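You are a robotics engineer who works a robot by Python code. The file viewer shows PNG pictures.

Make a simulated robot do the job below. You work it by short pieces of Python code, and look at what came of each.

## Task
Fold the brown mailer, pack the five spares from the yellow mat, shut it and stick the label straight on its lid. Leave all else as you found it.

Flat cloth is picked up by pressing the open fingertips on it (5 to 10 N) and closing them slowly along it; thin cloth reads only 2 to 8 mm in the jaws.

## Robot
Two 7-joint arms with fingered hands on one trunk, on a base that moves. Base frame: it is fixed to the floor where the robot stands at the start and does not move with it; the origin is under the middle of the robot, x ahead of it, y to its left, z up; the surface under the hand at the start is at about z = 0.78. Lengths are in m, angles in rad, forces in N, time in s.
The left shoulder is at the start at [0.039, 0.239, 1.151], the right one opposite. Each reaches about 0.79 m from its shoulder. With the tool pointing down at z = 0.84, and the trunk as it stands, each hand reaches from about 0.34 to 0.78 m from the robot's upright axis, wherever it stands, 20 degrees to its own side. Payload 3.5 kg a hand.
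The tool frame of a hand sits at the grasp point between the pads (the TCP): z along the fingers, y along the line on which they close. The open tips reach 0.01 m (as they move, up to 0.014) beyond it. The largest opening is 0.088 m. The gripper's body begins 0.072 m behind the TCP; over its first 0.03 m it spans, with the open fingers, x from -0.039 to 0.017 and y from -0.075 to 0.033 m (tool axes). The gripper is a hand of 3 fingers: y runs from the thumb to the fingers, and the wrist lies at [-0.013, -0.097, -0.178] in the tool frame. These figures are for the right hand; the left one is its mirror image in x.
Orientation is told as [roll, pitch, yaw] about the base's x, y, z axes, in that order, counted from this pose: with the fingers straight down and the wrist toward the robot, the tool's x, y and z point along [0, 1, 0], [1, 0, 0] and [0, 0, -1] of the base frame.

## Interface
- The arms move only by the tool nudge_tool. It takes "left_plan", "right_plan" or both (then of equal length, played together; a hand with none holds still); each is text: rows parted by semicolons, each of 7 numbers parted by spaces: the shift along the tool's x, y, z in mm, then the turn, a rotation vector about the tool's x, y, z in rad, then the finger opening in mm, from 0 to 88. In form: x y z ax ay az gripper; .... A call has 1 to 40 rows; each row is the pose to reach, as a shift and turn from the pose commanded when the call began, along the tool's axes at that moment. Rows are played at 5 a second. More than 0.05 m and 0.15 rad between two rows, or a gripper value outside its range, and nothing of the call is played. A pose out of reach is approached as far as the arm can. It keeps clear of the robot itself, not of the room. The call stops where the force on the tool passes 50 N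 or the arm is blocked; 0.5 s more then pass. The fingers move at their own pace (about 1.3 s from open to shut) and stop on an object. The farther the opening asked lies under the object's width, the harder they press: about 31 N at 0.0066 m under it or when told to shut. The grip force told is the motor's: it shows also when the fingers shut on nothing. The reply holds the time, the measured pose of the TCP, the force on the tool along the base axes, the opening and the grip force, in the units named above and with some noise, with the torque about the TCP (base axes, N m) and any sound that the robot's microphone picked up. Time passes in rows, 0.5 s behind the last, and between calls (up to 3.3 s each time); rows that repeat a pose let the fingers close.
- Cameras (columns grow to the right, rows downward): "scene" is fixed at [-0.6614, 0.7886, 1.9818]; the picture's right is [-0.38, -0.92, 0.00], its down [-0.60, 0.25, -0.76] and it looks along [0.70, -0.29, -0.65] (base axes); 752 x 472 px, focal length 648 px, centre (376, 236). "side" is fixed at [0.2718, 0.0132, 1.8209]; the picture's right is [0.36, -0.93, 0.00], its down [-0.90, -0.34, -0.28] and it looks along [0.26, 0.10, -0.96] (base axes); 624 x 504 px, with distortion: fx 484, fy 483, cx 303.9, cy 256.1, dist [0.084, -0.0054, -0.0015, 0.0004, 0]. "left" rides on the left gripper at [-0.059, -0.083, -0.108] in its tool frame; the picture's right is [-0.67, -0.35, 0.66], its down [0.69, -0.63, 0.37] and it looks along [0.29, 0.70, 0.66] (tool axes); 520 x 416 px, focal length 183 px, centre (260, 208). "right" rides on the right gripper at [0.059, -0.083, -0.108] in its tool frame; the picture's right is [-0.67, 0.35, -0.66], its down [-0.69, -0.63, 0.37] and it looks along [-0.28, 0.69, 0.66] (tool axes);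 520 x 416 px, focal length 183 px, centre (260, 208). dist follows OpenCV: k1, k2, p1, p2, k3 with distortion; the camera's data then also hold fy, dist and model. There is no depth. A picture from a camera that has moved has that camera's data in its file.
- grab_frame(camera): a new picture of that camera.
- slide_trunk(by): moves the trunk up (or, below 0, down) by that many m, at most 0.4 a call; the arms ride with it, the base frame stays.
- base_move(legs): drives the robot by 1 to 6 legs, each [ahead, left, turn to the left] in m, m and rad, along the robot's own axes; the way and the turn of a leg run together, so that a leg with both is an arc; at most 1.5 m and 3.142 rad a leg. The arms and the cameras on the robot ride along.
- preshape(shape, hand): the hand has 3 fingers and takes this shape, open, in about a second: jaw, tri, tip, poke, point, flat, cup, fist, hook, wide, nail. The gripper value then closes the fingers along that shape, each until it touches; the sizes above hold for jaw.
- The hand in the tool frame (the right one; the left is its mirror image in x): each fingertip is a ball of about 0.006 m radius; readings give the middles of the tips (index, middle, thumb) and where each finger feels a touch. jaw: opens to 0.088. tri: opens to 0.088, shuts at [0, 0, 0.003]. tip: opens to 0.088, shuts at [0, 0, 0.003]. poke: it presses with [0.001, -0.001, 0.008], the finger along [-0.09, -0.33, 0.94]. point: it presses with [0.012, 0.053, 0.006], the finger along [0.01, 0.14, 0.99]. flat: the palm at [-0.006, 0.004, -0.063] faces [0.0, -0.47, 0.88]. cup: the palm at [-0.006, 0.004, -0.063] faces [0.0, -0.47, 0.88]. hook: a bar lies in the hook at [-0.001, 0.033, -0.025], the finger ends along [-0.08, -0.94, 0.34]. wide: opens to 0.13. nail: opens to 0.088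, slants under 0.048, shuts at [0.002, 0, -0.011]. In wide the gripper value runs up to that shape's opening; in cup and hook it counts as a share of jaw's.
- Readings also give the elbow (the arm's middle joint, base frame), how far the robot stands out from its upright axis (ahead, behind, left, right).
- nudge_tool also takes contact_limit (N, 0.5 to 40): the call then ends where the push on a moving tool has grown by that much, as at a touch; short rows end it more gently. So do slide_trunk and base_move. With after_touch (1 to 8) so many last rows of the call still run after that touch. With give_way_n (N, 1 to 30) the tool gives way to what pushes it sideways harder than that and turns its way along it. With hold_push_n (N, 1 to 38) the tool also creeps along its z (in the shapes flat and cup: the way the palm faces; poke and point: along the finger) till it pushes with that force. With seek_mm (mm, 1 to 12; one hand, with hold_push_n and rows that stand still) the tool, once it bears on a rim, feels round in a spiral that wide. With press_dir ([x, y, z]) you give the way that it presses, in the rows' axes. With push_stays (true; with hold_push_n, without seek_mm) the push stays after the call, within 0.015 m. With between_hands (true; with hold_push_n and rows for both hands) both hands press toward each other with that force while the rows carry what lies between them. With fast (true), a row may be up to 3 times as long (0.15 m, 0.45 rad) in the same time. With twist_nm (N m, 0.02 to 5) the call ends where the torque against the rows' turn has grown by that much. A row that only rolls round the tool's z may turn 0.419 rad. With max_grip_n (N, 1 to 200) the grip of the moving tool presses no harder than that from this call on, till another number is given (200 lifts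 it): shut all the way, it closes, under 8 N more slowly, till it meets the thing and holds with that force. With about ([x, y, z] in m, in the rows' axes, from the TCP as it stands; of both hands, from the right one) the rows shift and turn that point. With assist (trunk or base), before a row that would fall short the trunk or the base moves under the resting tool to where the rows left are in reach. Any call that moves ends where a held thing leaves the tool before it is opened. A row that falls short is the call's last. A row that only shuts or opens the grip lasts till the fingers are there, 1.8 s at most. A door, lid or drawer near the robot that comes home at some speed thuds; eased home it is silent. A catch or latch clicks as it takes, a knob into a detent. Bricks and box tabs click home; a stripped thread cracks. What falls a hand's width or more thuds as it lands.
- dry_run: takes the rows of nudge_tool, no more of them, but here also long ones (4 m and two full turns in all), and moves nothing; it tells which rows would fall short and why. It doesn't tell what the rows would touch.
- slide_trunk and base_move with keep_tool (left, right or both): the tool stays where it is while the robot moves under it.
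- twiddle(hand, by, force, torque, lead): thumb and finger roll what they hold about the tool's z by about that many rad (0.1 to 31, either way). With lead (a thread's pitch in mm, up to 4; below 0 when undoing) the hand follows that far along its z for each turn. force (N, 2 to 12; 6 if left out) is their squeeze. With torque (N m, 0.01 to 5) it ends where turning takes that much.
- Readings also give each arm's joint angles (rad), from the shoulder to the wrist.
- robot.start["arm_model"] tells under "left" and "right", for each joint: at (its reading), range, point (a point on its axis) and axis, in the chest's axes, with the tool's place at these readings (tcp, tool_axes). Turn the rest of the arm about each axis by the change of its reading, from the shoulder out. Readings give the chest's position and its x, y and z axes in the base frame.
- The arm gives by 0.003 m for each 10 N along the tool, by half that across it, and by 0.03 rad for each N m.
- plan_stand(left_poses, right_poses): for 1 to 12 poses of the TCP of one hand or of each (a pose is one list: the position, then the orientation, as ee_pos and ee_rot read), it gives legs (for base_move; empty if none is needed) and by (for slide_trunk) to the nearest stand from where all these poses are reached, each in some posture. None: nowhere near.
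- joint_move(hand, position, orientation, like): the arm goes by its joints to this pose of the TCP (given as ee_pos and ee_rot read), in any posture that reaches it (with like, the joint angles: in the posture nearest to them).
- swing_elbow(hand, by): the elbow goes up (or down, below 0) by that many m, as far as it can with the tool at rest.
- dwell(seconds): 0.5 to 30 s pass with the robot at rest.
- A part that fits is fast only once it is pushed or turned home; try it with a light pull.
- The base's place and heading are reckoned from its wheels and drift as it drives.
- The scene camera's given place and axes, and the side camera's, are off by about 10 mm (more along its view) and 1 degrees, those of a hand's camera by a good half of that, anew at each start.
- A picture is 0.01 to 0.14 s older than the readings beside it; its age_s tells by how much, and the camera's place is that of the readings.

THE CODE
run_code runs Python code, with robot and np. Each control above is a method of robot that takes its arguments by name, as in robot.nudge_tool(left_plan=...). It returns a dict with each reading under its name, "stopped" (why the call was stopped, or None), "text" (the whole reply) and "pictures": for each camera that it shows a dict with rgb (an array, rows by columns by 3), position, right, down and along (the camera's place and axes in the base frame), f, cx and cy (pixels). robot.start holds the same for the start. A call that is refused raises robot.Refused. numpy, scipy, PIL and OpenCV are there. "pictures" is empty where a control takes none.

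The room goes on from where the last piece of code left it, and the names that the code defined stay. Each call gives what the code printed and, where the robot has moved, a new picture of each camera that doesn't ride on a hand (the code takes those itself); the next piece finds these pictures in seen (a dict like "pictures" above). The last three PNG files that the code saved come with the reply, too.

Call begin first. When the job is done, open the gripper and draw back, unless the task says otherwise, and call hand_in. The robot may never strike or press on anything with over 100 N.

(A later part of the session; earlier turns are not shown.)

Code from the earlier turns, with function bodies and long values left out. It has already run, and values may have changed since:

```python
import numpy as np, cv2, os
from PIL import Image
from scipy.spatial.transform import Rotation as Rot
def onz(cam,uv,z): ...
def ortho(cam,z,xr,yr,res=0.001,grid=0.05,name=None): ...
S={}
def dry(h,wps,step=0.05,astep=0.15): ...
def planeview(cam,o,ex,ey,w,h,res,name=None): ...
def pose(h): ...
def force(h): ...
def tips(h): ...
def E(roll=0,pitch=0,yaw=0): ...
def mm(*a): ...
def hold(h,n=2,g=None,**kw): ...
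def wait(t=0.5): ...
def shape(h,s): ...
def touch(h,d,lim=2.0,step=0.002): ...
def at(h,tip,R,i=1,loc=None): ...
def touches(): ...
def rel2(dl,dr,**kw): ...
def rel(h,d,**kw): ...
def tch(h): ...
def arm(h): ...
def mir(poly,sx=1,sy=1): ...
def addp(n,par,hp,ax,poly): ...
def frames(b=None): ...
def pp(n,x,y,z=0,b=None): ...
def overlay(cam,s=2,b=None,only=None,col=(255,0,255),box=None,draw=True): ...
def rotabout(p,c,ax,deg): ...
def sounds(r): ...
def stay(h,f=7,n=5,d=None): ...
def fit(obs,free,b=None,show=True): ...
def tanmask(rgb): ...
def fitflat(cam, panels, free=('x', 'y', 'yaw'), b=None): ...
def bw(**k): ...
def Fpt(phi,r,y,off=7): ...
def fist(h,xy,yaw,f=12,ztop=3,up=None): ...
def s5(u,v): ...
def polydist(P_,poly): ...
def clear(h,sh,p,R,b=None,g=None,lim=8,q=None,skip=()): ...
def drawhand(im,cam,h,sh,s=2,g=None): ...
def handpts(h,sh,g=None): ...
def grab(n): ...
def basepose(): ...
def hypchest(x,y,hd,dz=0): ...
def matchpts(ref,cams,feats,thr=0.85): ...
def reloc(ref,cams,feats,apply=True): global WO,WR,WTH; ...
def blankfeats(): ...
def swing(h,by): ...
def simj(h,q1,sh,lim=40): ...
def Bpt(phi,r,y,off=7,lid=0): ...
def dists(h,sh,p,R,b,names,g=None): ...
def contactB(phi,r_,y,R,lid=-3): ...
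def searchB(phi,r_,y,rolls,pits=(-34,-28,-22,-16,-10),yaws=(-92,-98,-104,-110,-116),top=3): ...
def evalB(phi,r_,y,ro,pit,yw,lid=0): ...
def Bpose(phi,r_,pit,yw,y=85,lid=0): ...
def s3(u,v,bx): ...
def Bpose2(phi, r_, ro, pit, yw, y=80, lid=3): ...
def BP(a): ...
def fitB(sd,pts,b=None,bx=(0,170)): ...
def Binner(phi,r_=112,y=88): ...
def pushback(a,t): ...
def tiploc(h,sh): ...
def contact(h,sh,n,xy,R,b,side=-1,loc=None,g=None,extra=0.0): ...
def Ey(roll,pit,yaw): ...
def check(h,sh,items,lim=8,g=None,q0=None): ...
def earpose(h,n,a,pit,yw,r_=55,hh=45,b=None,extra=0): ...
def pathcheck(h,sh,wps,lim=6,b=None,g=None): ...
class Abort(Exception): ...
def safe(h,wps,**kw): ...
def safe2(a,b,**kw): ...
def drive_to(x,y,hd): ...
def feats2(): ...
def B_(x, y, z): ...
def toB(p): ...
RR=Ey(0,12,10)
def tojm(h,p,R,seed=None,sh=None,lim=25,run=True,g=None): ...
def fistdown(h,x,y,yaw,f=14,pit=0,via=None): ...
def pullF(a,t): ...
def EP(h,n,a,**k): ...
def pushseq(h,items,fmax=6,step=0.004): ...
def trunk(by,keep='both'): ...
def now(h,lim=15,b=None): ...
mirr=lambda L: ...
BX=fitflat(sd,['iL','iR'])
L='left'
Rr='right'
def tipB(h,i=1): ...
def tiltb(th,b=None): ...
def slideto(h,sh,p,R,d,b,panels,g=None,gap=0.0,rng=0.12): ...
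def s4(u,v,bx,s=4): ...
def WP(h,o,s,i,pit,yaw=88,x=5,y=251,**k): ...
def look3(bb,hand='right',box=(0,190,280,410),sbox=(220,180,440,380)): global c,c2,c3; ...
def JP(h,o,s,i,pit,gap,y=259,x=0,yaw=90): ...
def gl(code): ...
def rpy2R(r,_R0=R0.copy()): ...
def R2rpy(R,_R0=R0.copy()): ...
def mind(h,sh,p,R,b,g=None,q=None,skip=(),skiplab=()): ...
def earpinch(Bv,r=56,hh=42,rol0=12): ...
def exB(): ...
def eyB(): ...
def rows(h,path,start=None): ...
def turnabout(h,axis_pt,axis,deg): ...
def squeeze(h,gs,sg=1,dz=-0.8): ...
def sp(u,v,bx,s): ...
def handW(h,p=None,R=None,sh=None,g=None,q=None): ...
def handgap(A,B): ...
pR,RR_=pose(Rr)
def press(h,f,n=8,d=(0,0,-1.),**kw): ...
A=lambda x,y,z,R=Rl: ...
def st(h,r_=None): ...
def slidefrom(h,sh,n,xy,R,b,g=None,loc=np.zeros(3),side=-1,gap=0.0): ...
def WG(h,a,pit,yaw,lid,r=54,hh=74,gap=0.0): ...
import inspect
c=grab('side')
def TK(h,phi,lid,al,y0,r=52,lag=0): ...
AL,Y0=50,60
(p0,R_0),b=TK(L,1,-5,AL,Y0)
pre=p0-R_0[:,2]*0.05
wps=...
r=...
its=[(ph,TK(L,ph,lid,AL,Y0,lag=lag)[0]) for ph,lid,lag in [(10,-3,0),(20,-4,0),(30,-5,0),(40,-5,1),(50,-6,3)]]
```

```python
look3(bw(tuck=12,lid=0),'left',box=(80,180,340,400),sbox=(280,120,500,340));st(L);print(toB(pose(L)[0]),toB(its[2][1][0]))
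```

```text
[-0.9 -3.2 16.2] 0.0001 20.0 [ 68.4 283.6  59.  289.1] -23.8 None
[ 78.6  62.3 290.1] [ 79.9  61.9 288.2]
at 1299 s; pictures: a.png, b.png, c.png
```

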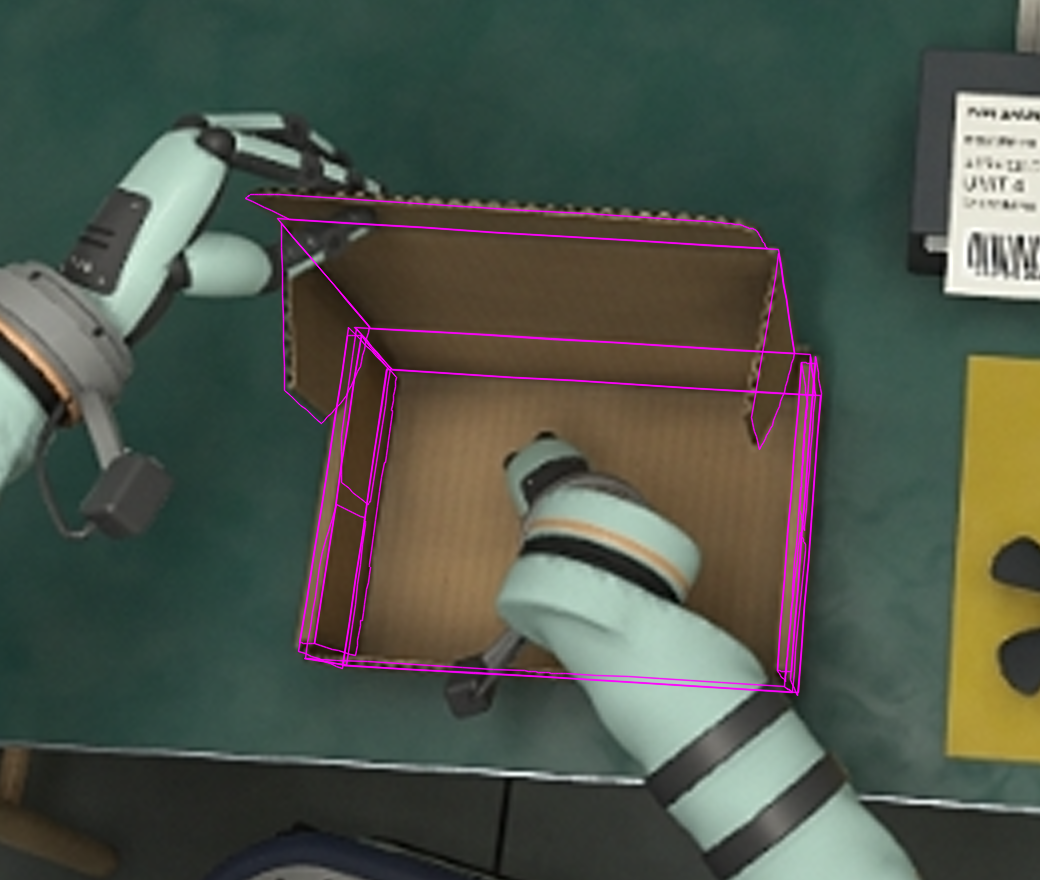

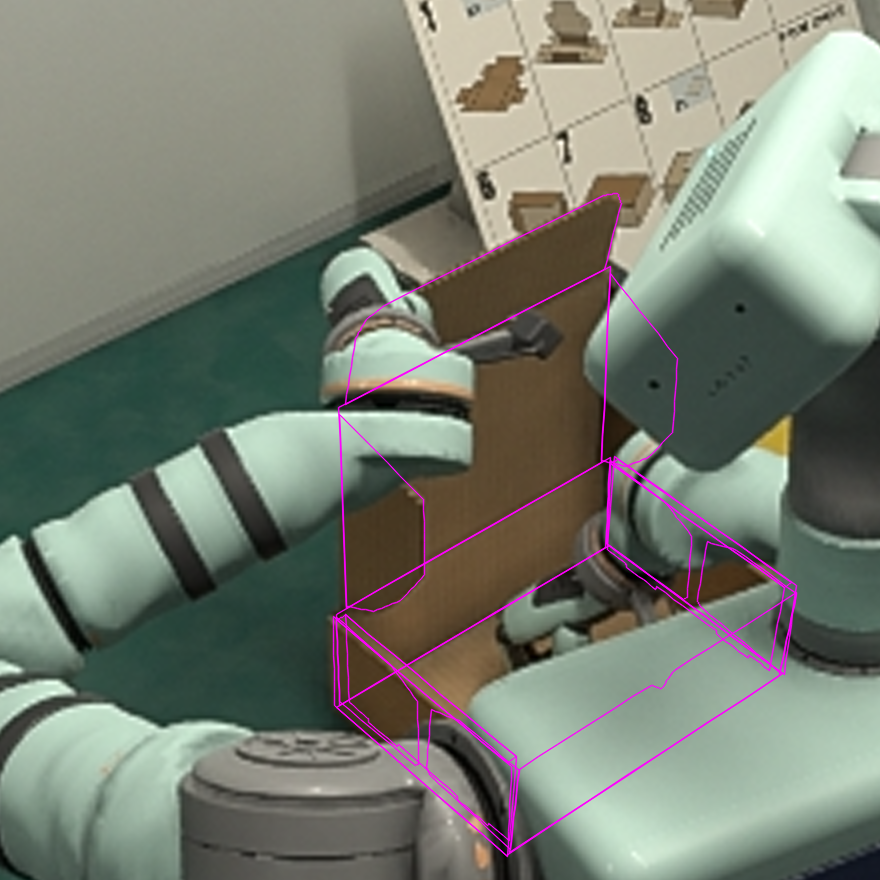

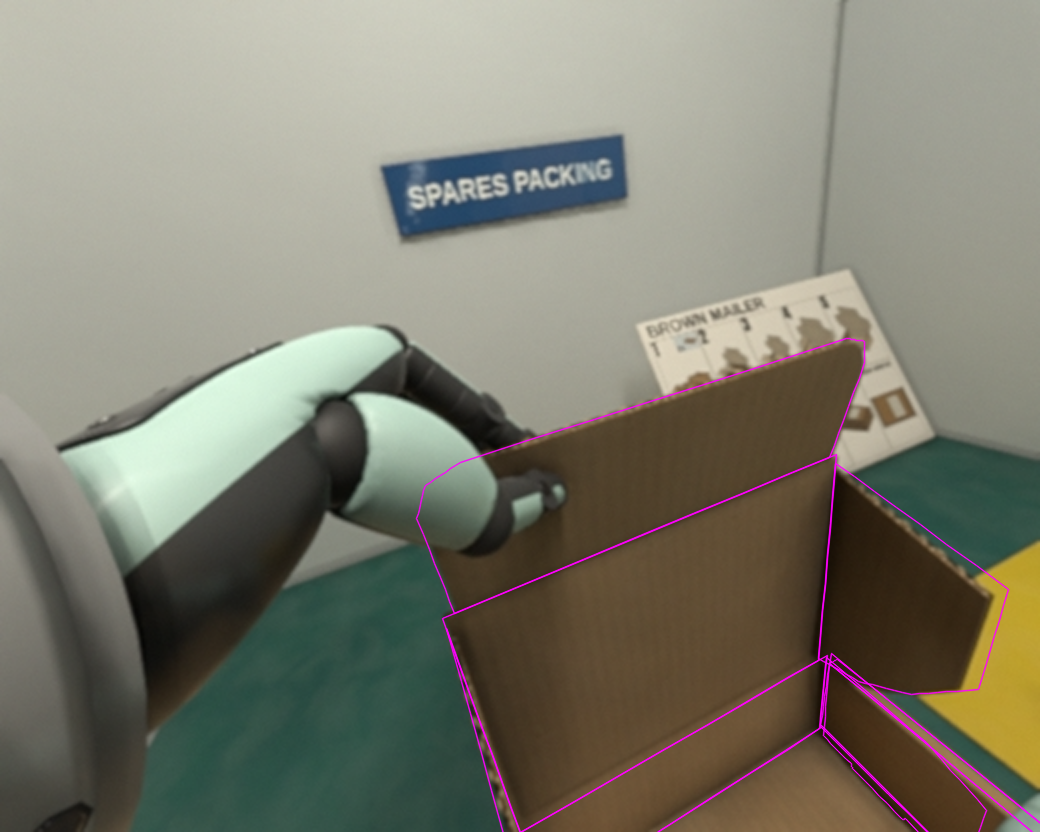

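```python
its=[(ph,TK(L,ph,lid,AL,Y0,lag=lag)[0]) for ph,lid,lag in [(34,-5,2),(39,-5,3),(44,-6,4),(50,-6,5)]]
pushseq(L,its,fmax=22,step=0.002);st(L)
look3(bw(tuck=44,lid=-4),'left',box=(80,180,340,400),sbox=(280,120,500,340))
```

```text
34 [-0.3 -1.5 20.3] [ 1.4  0.4 14.7] [[-0.0057, 0.0023, 0.0035], [0.0098, 0.0008, 0.0019], [-0.0036, -0.0012, 0.0009]]
39 [-1.8  1.6 21.2] [ 3.   0.2 14.5] [[-0.0061, 0.0027, 0.0042], [0.0088, 0.0004, 0.0023], [-0.0046, 0.0002, 0.0007]]
44 [-1.   1.2 23.4] [ 2.2 -0.9 13.7] [[-0.0061, 0.0052, 0.0041], [0.0107, 0.0021, 0.002], [-0.0042, 0.0006, 0.0]]
Traceback (most recent call last):
  File "code181", line 2, in <module>
    pushseq(L,its,fmax=22,step=0.002);st(L)
    ~~~~~~~^^^^^^^^^^^^^^^^^^^^^^^^^^
  File "code79", line 9, in pushseq
    if np.linalg.norm(force(h))>fmax: raise Abort('force %s'%force(h))
                                      ^^^^^^^^^^^^^^^^^^^^^^^^^^^^^^^^
Abort: force [-1.1228  1.8054 22.7   ]
at 1303 s; pictures: scene, side
```

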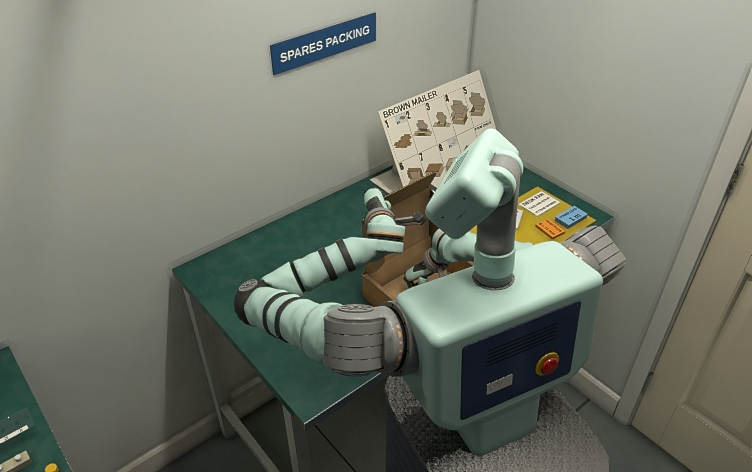

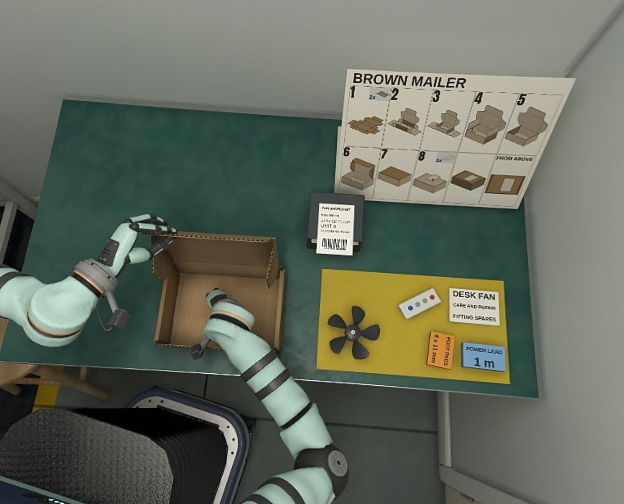

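```python
look3(bw(tuck=18,lid=2),'left',box=(80,180,340,400),sbox=(280,120,500,340));st(L);print(toB(pose(L)[0]),toB(its[2][1][0]),toB(tips(L)))
print({k:v for k,v in S.items() if 'torque' in k})
```

```text
[-1.1  1.8 22.7] 0.0005 19.9 [ 67.9 279.9  58.  284.6] -32.8 None
[ 73.7  62.4 283.2] [ 72.2  61.9 281.9] [[ 79.1  55.  287.2]
 [ 83.8  67.9 279.9]
 [ 69.8  58.  284.6]]
{'left_wrist_torque': [0.04, -0.15, -0.02], 'right_wrist_torque': [0.37, -0.07, -0.06]}
at 1303 s; pictures: a.png, b.png, c.png
```

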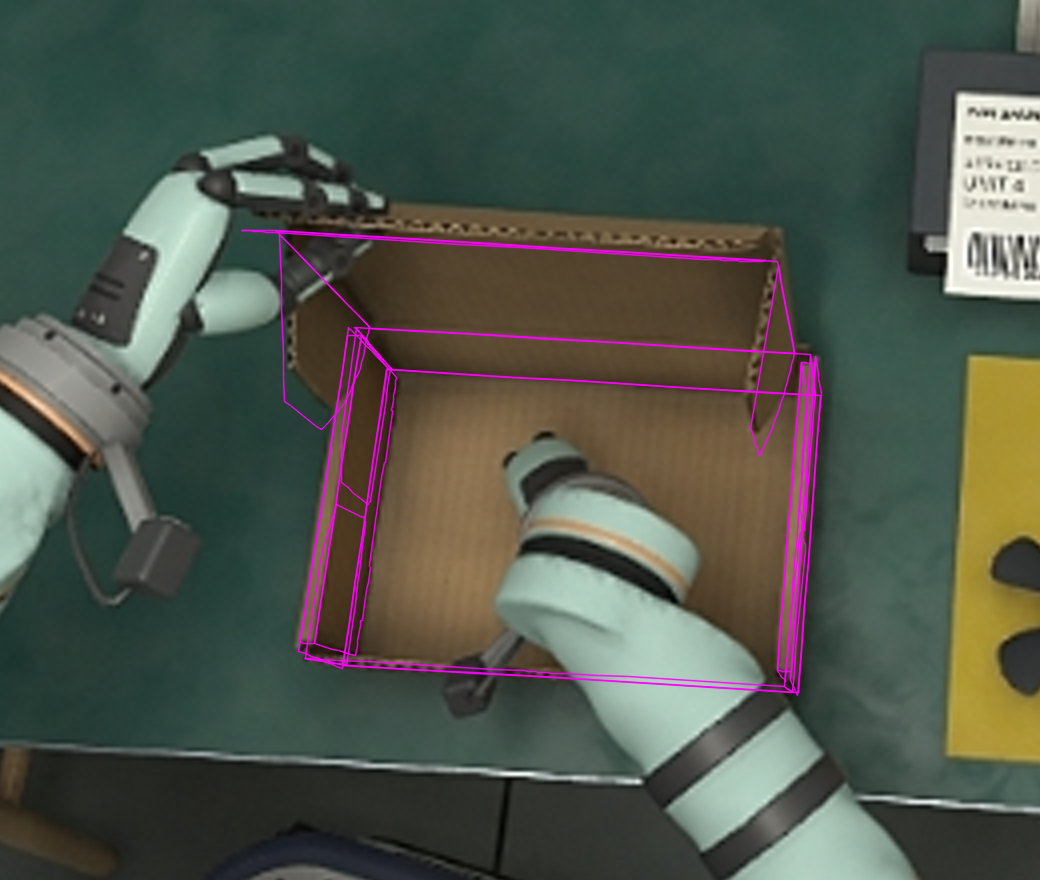

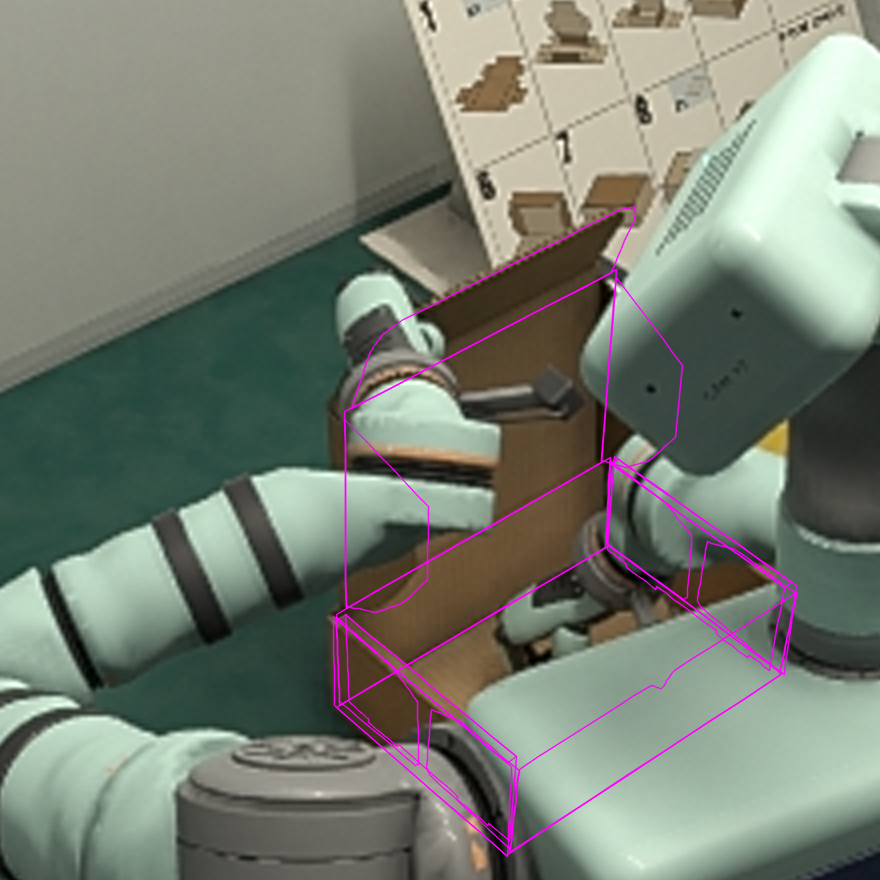

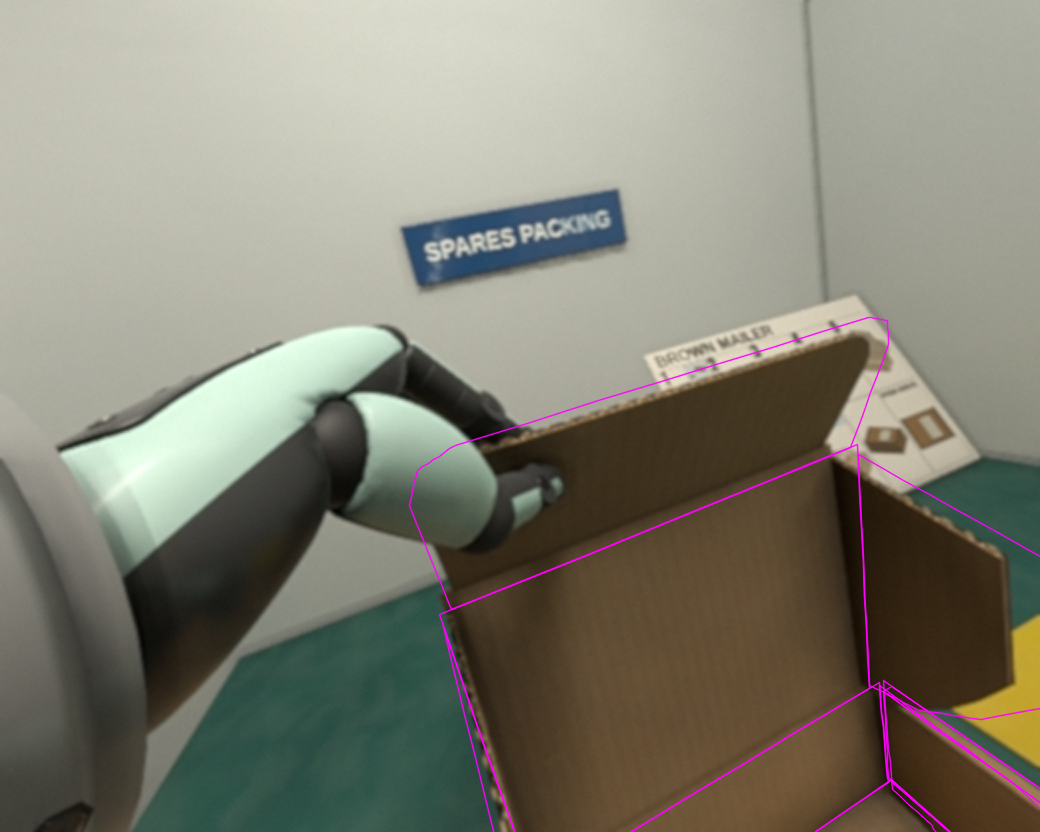

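```python
its=[(ph,TK(L,ph,lid,AL,Y0,lag=lag)[0]) for ph,lid,lag in [(48,-6,6),(53,-6,6),(58,-6,6),(64,-6,6),(70,-6,7)]]
try: pushseq(L,its,fmax=28,step=0.002)
finally:
    st(L)
    look3(bw(tuck=64,lid=-4),'left',box=(80,180,340,400),sbox=(280,120,500,340))
```

```text
48 [-1.1  2.  12.9] [ 1.5 -0.8 15.6] [[-0.0057, 0.0021, 0.0051], [0.0109, 0.0044, 0.0034], [-0.0025, -0.0007, -0.0001]]
53 [0.7 4.1 8.4] [ 1.3 -0.6 14.9] [[-0.006, 0.0021, 0.0042], [0.0082, 0.0025, 0.0029], [-0.0036, -0.0012, 0.0012]]
58 [0.4 5.6 7.4] [-0.6 -2.  15.1] [[-0.0048, 0.0018, 0.0042], [0.0074, 0.0016, 0.0029], [-0.0036, -0.0012, 0.0012]]
64 [-0.7  6.1  9.1] [ 0.5 -1.7 16.3] [[-0.0049, 0.0023, 0.0051], [0.008, 0.0027, 0.0029], [-0.0046, 0.0001, -0.0003]]
70 [-1.2  5.1  9.8] [-0.1 -2.5 15.5] [[-0.0052, 0.0032, 0.0046], [0.0113, 0.0035, 0.0045], [-0.0033, -0.0008, -0.0004]]
[-1.2  5.1  9.8] 0.0 19.8 [ 69.2 261.9  59.4 260.1] -55.9 None
at 1310 s; pictures: scene, side, a.png, b.png, c.png
```

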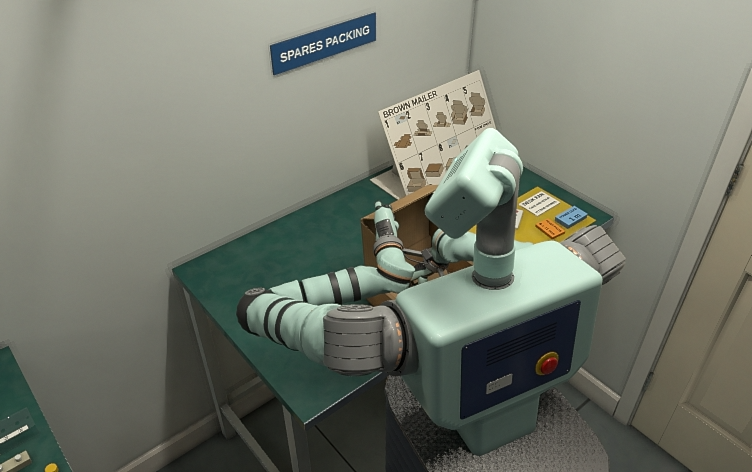

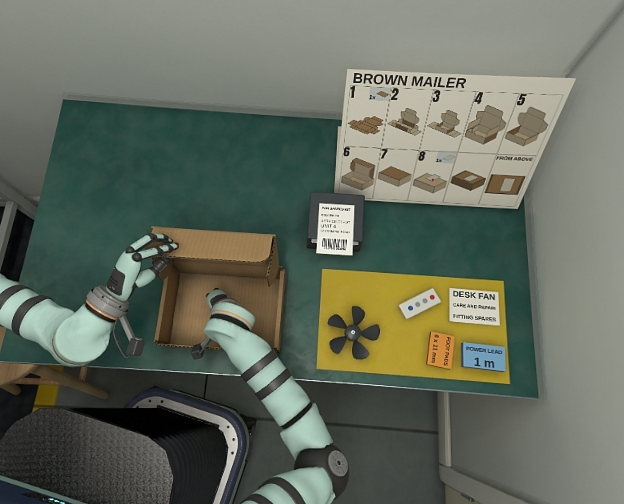

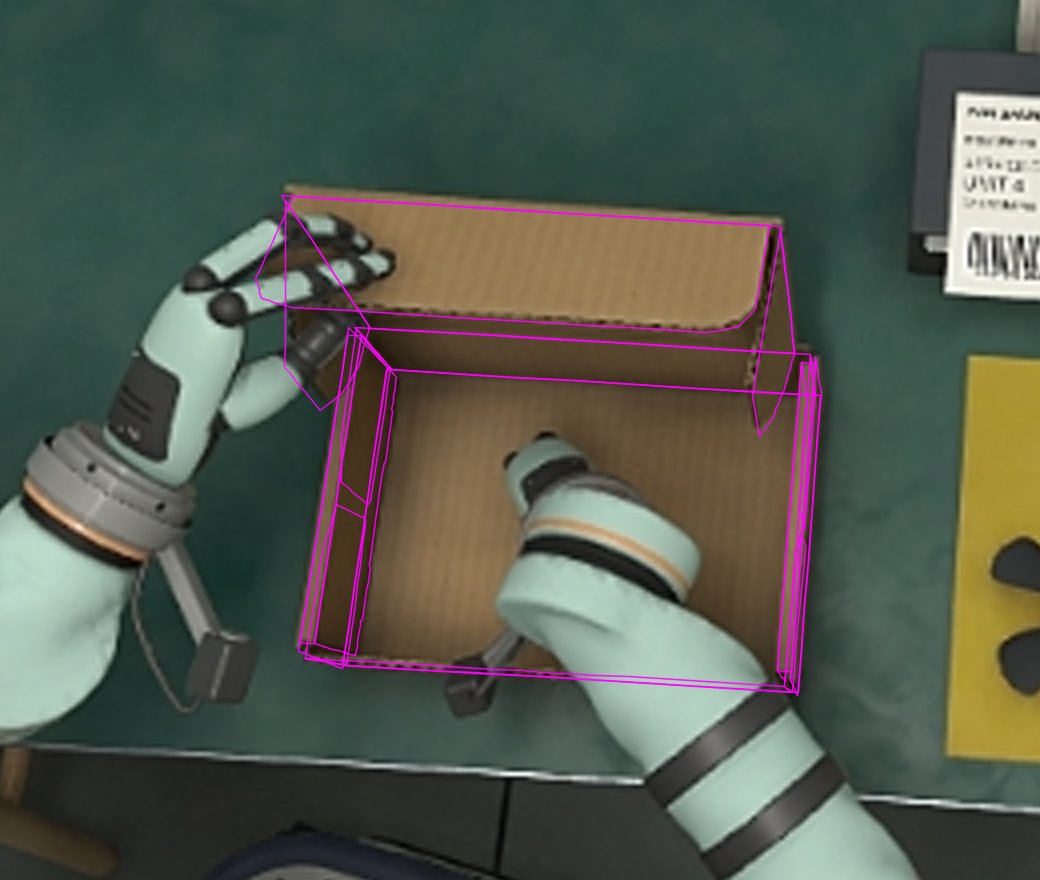

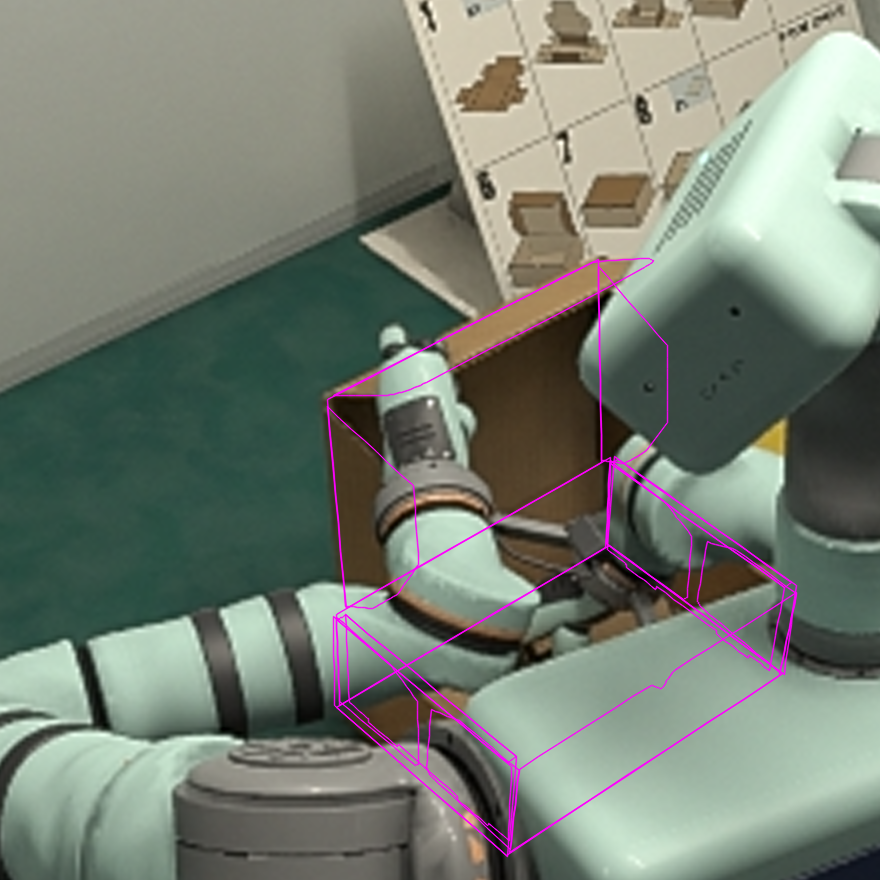

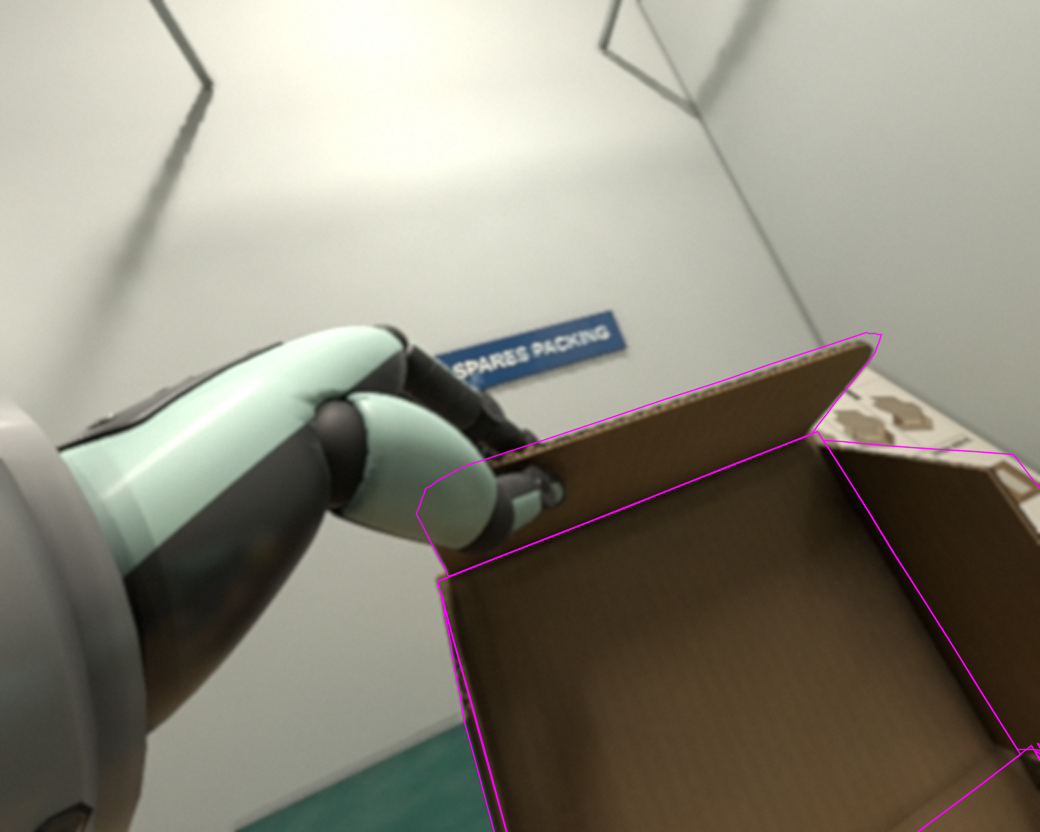

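```python
its=[(ph,TK(L,ph,lid,AL,Y0+1,lag=lag)[0]) for ph,lid,lag in [(78,-6,6),(86,-6,7),(94,-6,8),(102,-6,10)]]
print([clear(L,'jaw',*w[1],bw(tuck=w[0],lid=-6),g=4,lim=8,skip=('tuck',)) for w in its],handgap(handW(Rr),handW(L,*its[-1][1],'jaw',4)))
try: pushseq(L,its,fmax=18,step=0.003)
finally:
    st(L);print({k:v for k,v in S.items() if 'torque' in k})
    look3(bw(tuck=99,lid=-5),'left',box=(80,180,340,400),sbox=(280,120,500,340))
```

```text
['', '', '', ''] (40, 'cam', 'cam')
78 [-0.6  5.8  7.4] [ 0.3 -2.5 16.2] [[-0.0038, 0.003, 0.0052], [0.0113, 0.0038, 0.0038], [-0.003, 0.0005, 0.0007]]
86 [-0.5 -1.4  7. ] [-0.7 -2.3 13.8] [[-0.0037, 0.0026, 0.0054], [0.011, 0.0037, 0.0042], [-0.004, -0.0015, 0.0]]
94 [-0.9 -1.7  5.4] [ 0.8 -0.2 14. ] [[-0.0036, 0.0023, 0.0045], [0.0116, 0.0044, 0.0042], [-0.0038, 0.0004, 0.0002]]
102 [-0.5 -5.3  7.4] [ 1.3  0.6 14. ] [[-0.0037, 0.0031, 0.0052], [0.0118, 0.0042, 0.004], [-0.0036, -0.0007, -0.0001]]
[-0.5 -5.3  7.4] 0.0 19.7 [ 66.9 241.8  59.3 231. ] -84.7 None
{'left_wrist_torque': [0.06, -0.14, -0.02], 'right_wrist_torque': [0.34, -0.07, -0.02]}
at 1317 s; pictures: scene, side, a.png, b.png, c.png
```

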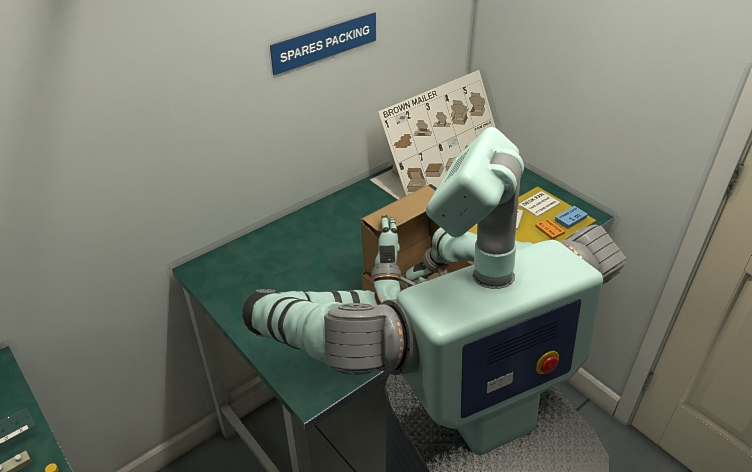

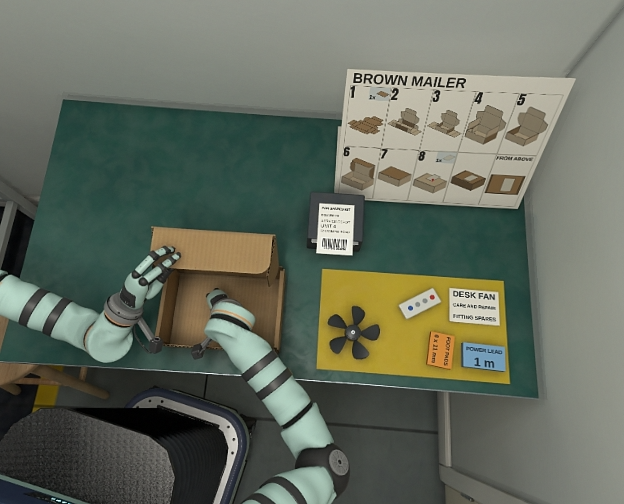

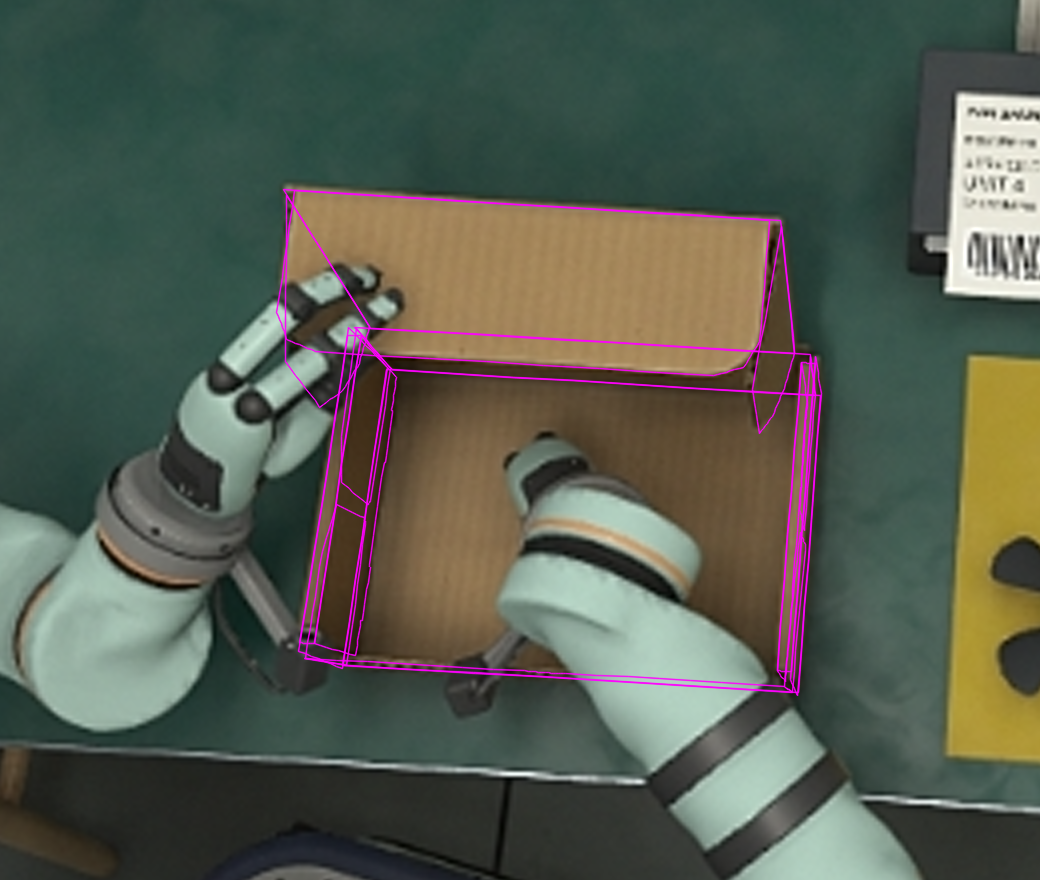

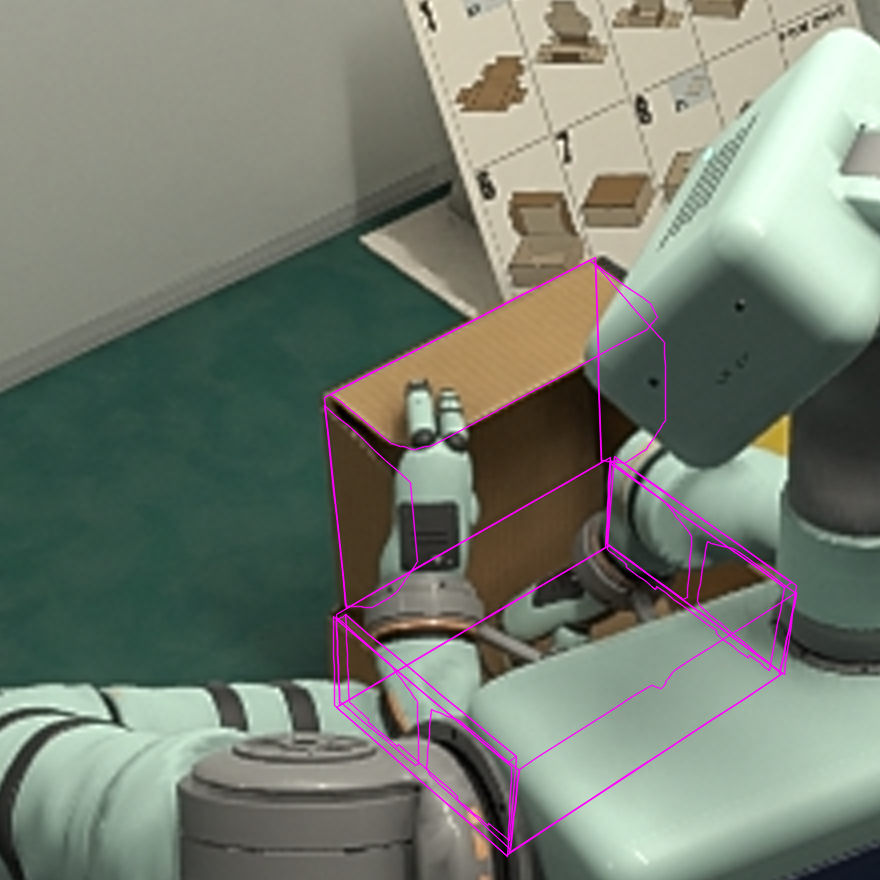

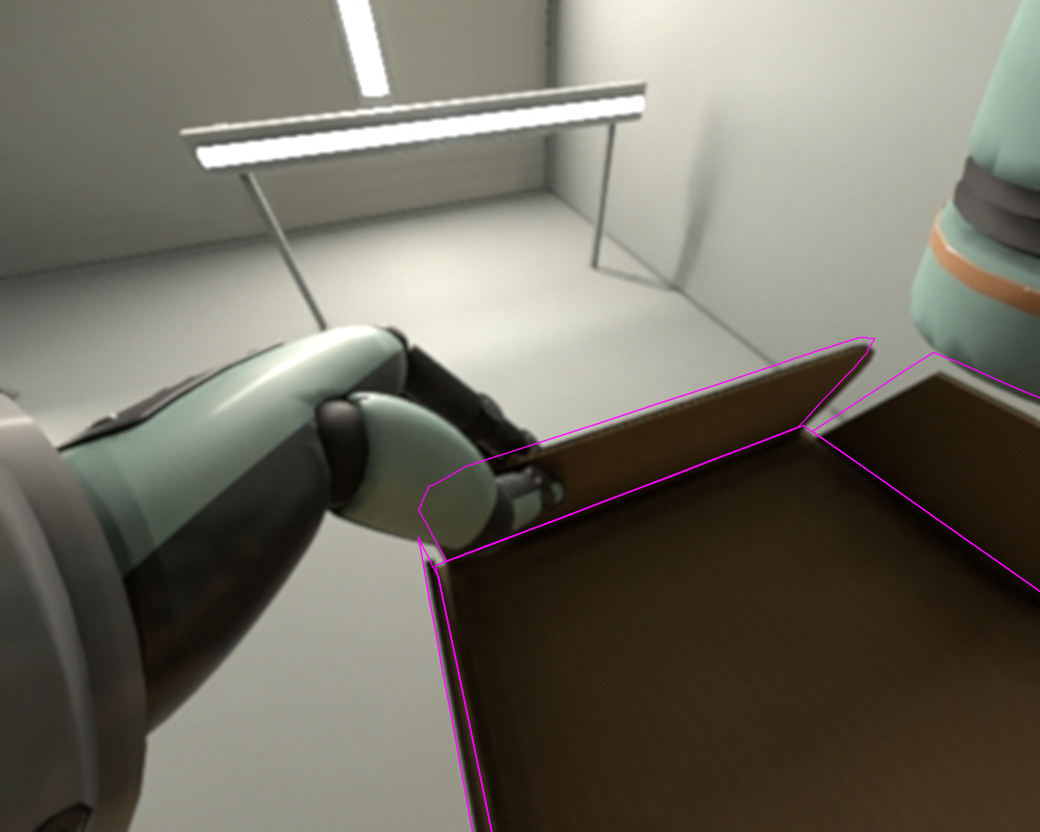

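```python
its=[(ph,TK(L,ph,lid,AL,Y0+1,lag=lag)[0]) for ph,lid,lag in [(90,-7,6),(80,-8,3),(72,-9,0)]]
pushseq(L,its,fmax=18,step=0.004)
hold(L,5,36)
p,R=pose(L)
safe(L,[(p-R[:,2]*0.06,R)],step=0.012)
wait(0.5)
look3(bw(tuck=70,lid=-8),'left',box=(80,180,340,400),sbox=(280,120,500,340))
```

```text
90 [-0.3 -5.4  4.7] [ 1.2  0.5 14.9] [[-0.0039, 0.0033, 0.0056], [0.0108, 0.0032, 0.0044], [-0.003, -0.0014, 0.0]]
80 [-0.4 -4.4  4.2] [ 1.3 -0.1 15.7] [[-0.0034, 0.0025, 0.0033], [0.0117, 0.0028, 0.0039], [-0.0035, 0.0, 0.0009]]
72 [ 0.4 -4.6  1.4] [ 0.6  0.7 14.5] [[-0.0041, 0.0029, 0.0047], [0.0109, 0.002, 0.003], [-0.003, -0.0004, 0.0012]]
left p [ -5.1 -15.  284.1] rpy [-40.  -60.8   0.5] F [-0.2 -0.4 -1.1] w 0.0338 gf 0.1
at 1327 s; pictures: scene, side, a.png, b.png, c.png
```

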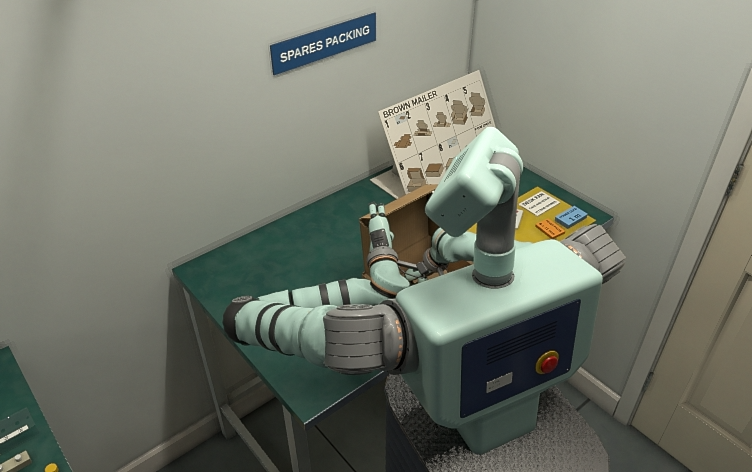

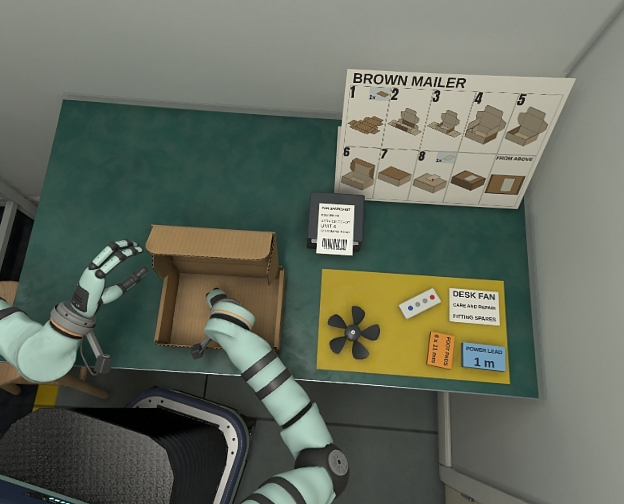

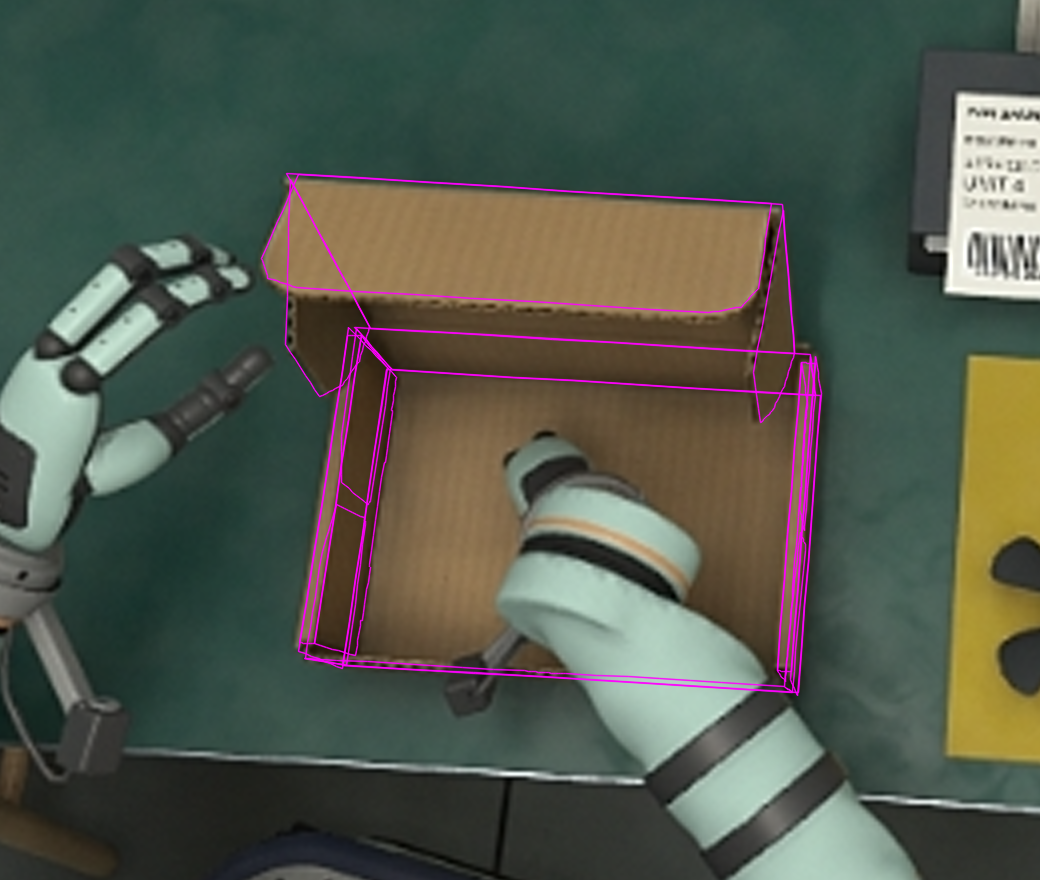

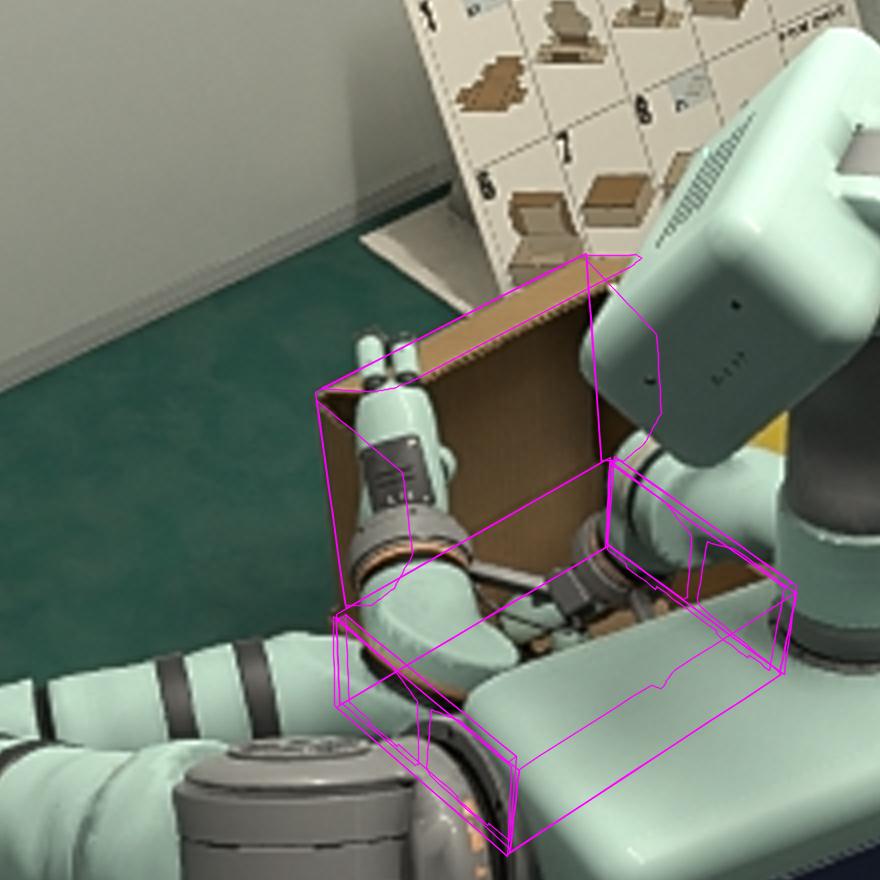

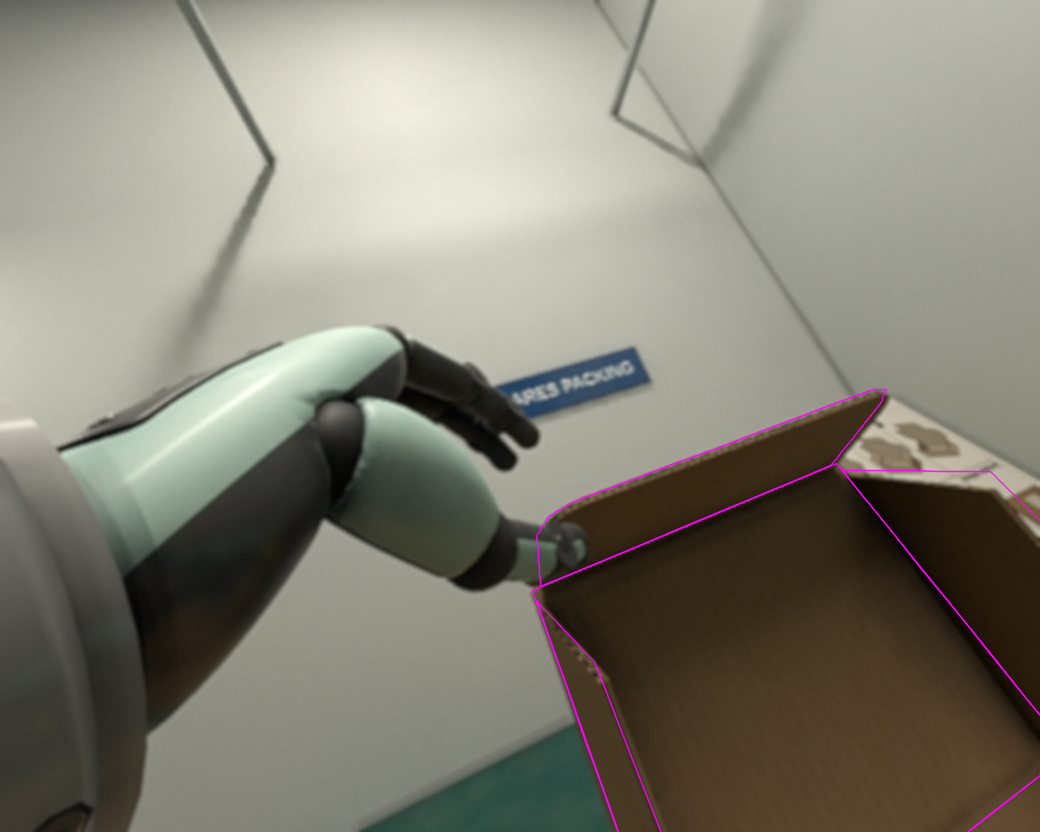

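```python
BX.update(tuck=71,lid=-7)
wps=[(mm(-30,120,270),E(-20,-35,-20),40),(mm(-20,300,200),E(0,-15,-30),40)]
print(pathcheck(L,'jaw',wps,g=40,lim=10),dry(L,wps))
safe(L,wps,step=0.025);arm(L)
pR,RR=pose(Rr)
wps=[(pR+mm(0,0,30),RR),(B_(-30,0,115),RR),(B_(-90,-130,160),E(0,0,10))]
print(pathcheck(Rr,'fist',wps,lim=10))
safe(Rr,wps,step=0.02);arm(Rr)
shape(Rr,'jaw')
c=grab('side');c2=grab('scene')
for uv in [(523,210),(538,396),(510,382),(504,281)]: print(uv,np.round(onz(c,uv,0)*1000))
Image.fromarray(overlay(c,4,box=(300,170,600,420),draw=False)).save('a.png')
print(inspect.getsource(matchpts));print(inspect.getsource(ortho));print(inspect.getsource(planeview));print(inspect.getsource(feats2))
```

```text
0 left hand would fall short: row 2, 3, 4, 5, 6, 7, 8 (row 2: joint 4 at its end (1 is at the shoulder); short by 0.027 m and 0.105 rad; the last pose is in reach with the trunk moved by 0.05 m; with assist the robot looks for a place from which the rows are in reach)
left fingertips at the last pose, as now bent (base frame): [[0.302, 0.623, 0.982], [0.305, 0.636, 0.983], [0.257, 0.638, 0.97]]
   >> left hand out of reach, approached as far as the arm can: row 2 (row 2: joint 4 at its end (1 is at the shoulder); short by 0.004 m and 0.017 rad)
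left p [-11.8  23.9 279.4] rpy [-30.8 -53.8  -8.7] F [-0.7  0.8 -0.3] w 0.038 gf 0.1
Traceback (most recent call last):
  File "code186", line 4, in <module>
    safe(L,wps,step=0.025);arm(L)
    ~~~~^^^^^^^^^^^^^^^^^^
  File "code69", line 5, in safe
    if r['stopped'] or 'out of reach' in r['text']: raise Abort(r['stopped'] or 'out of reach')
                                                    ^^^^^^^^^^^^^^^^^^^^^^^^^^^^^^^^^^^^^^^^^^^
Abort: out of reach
at 1328 s; pictures: scene, side
```

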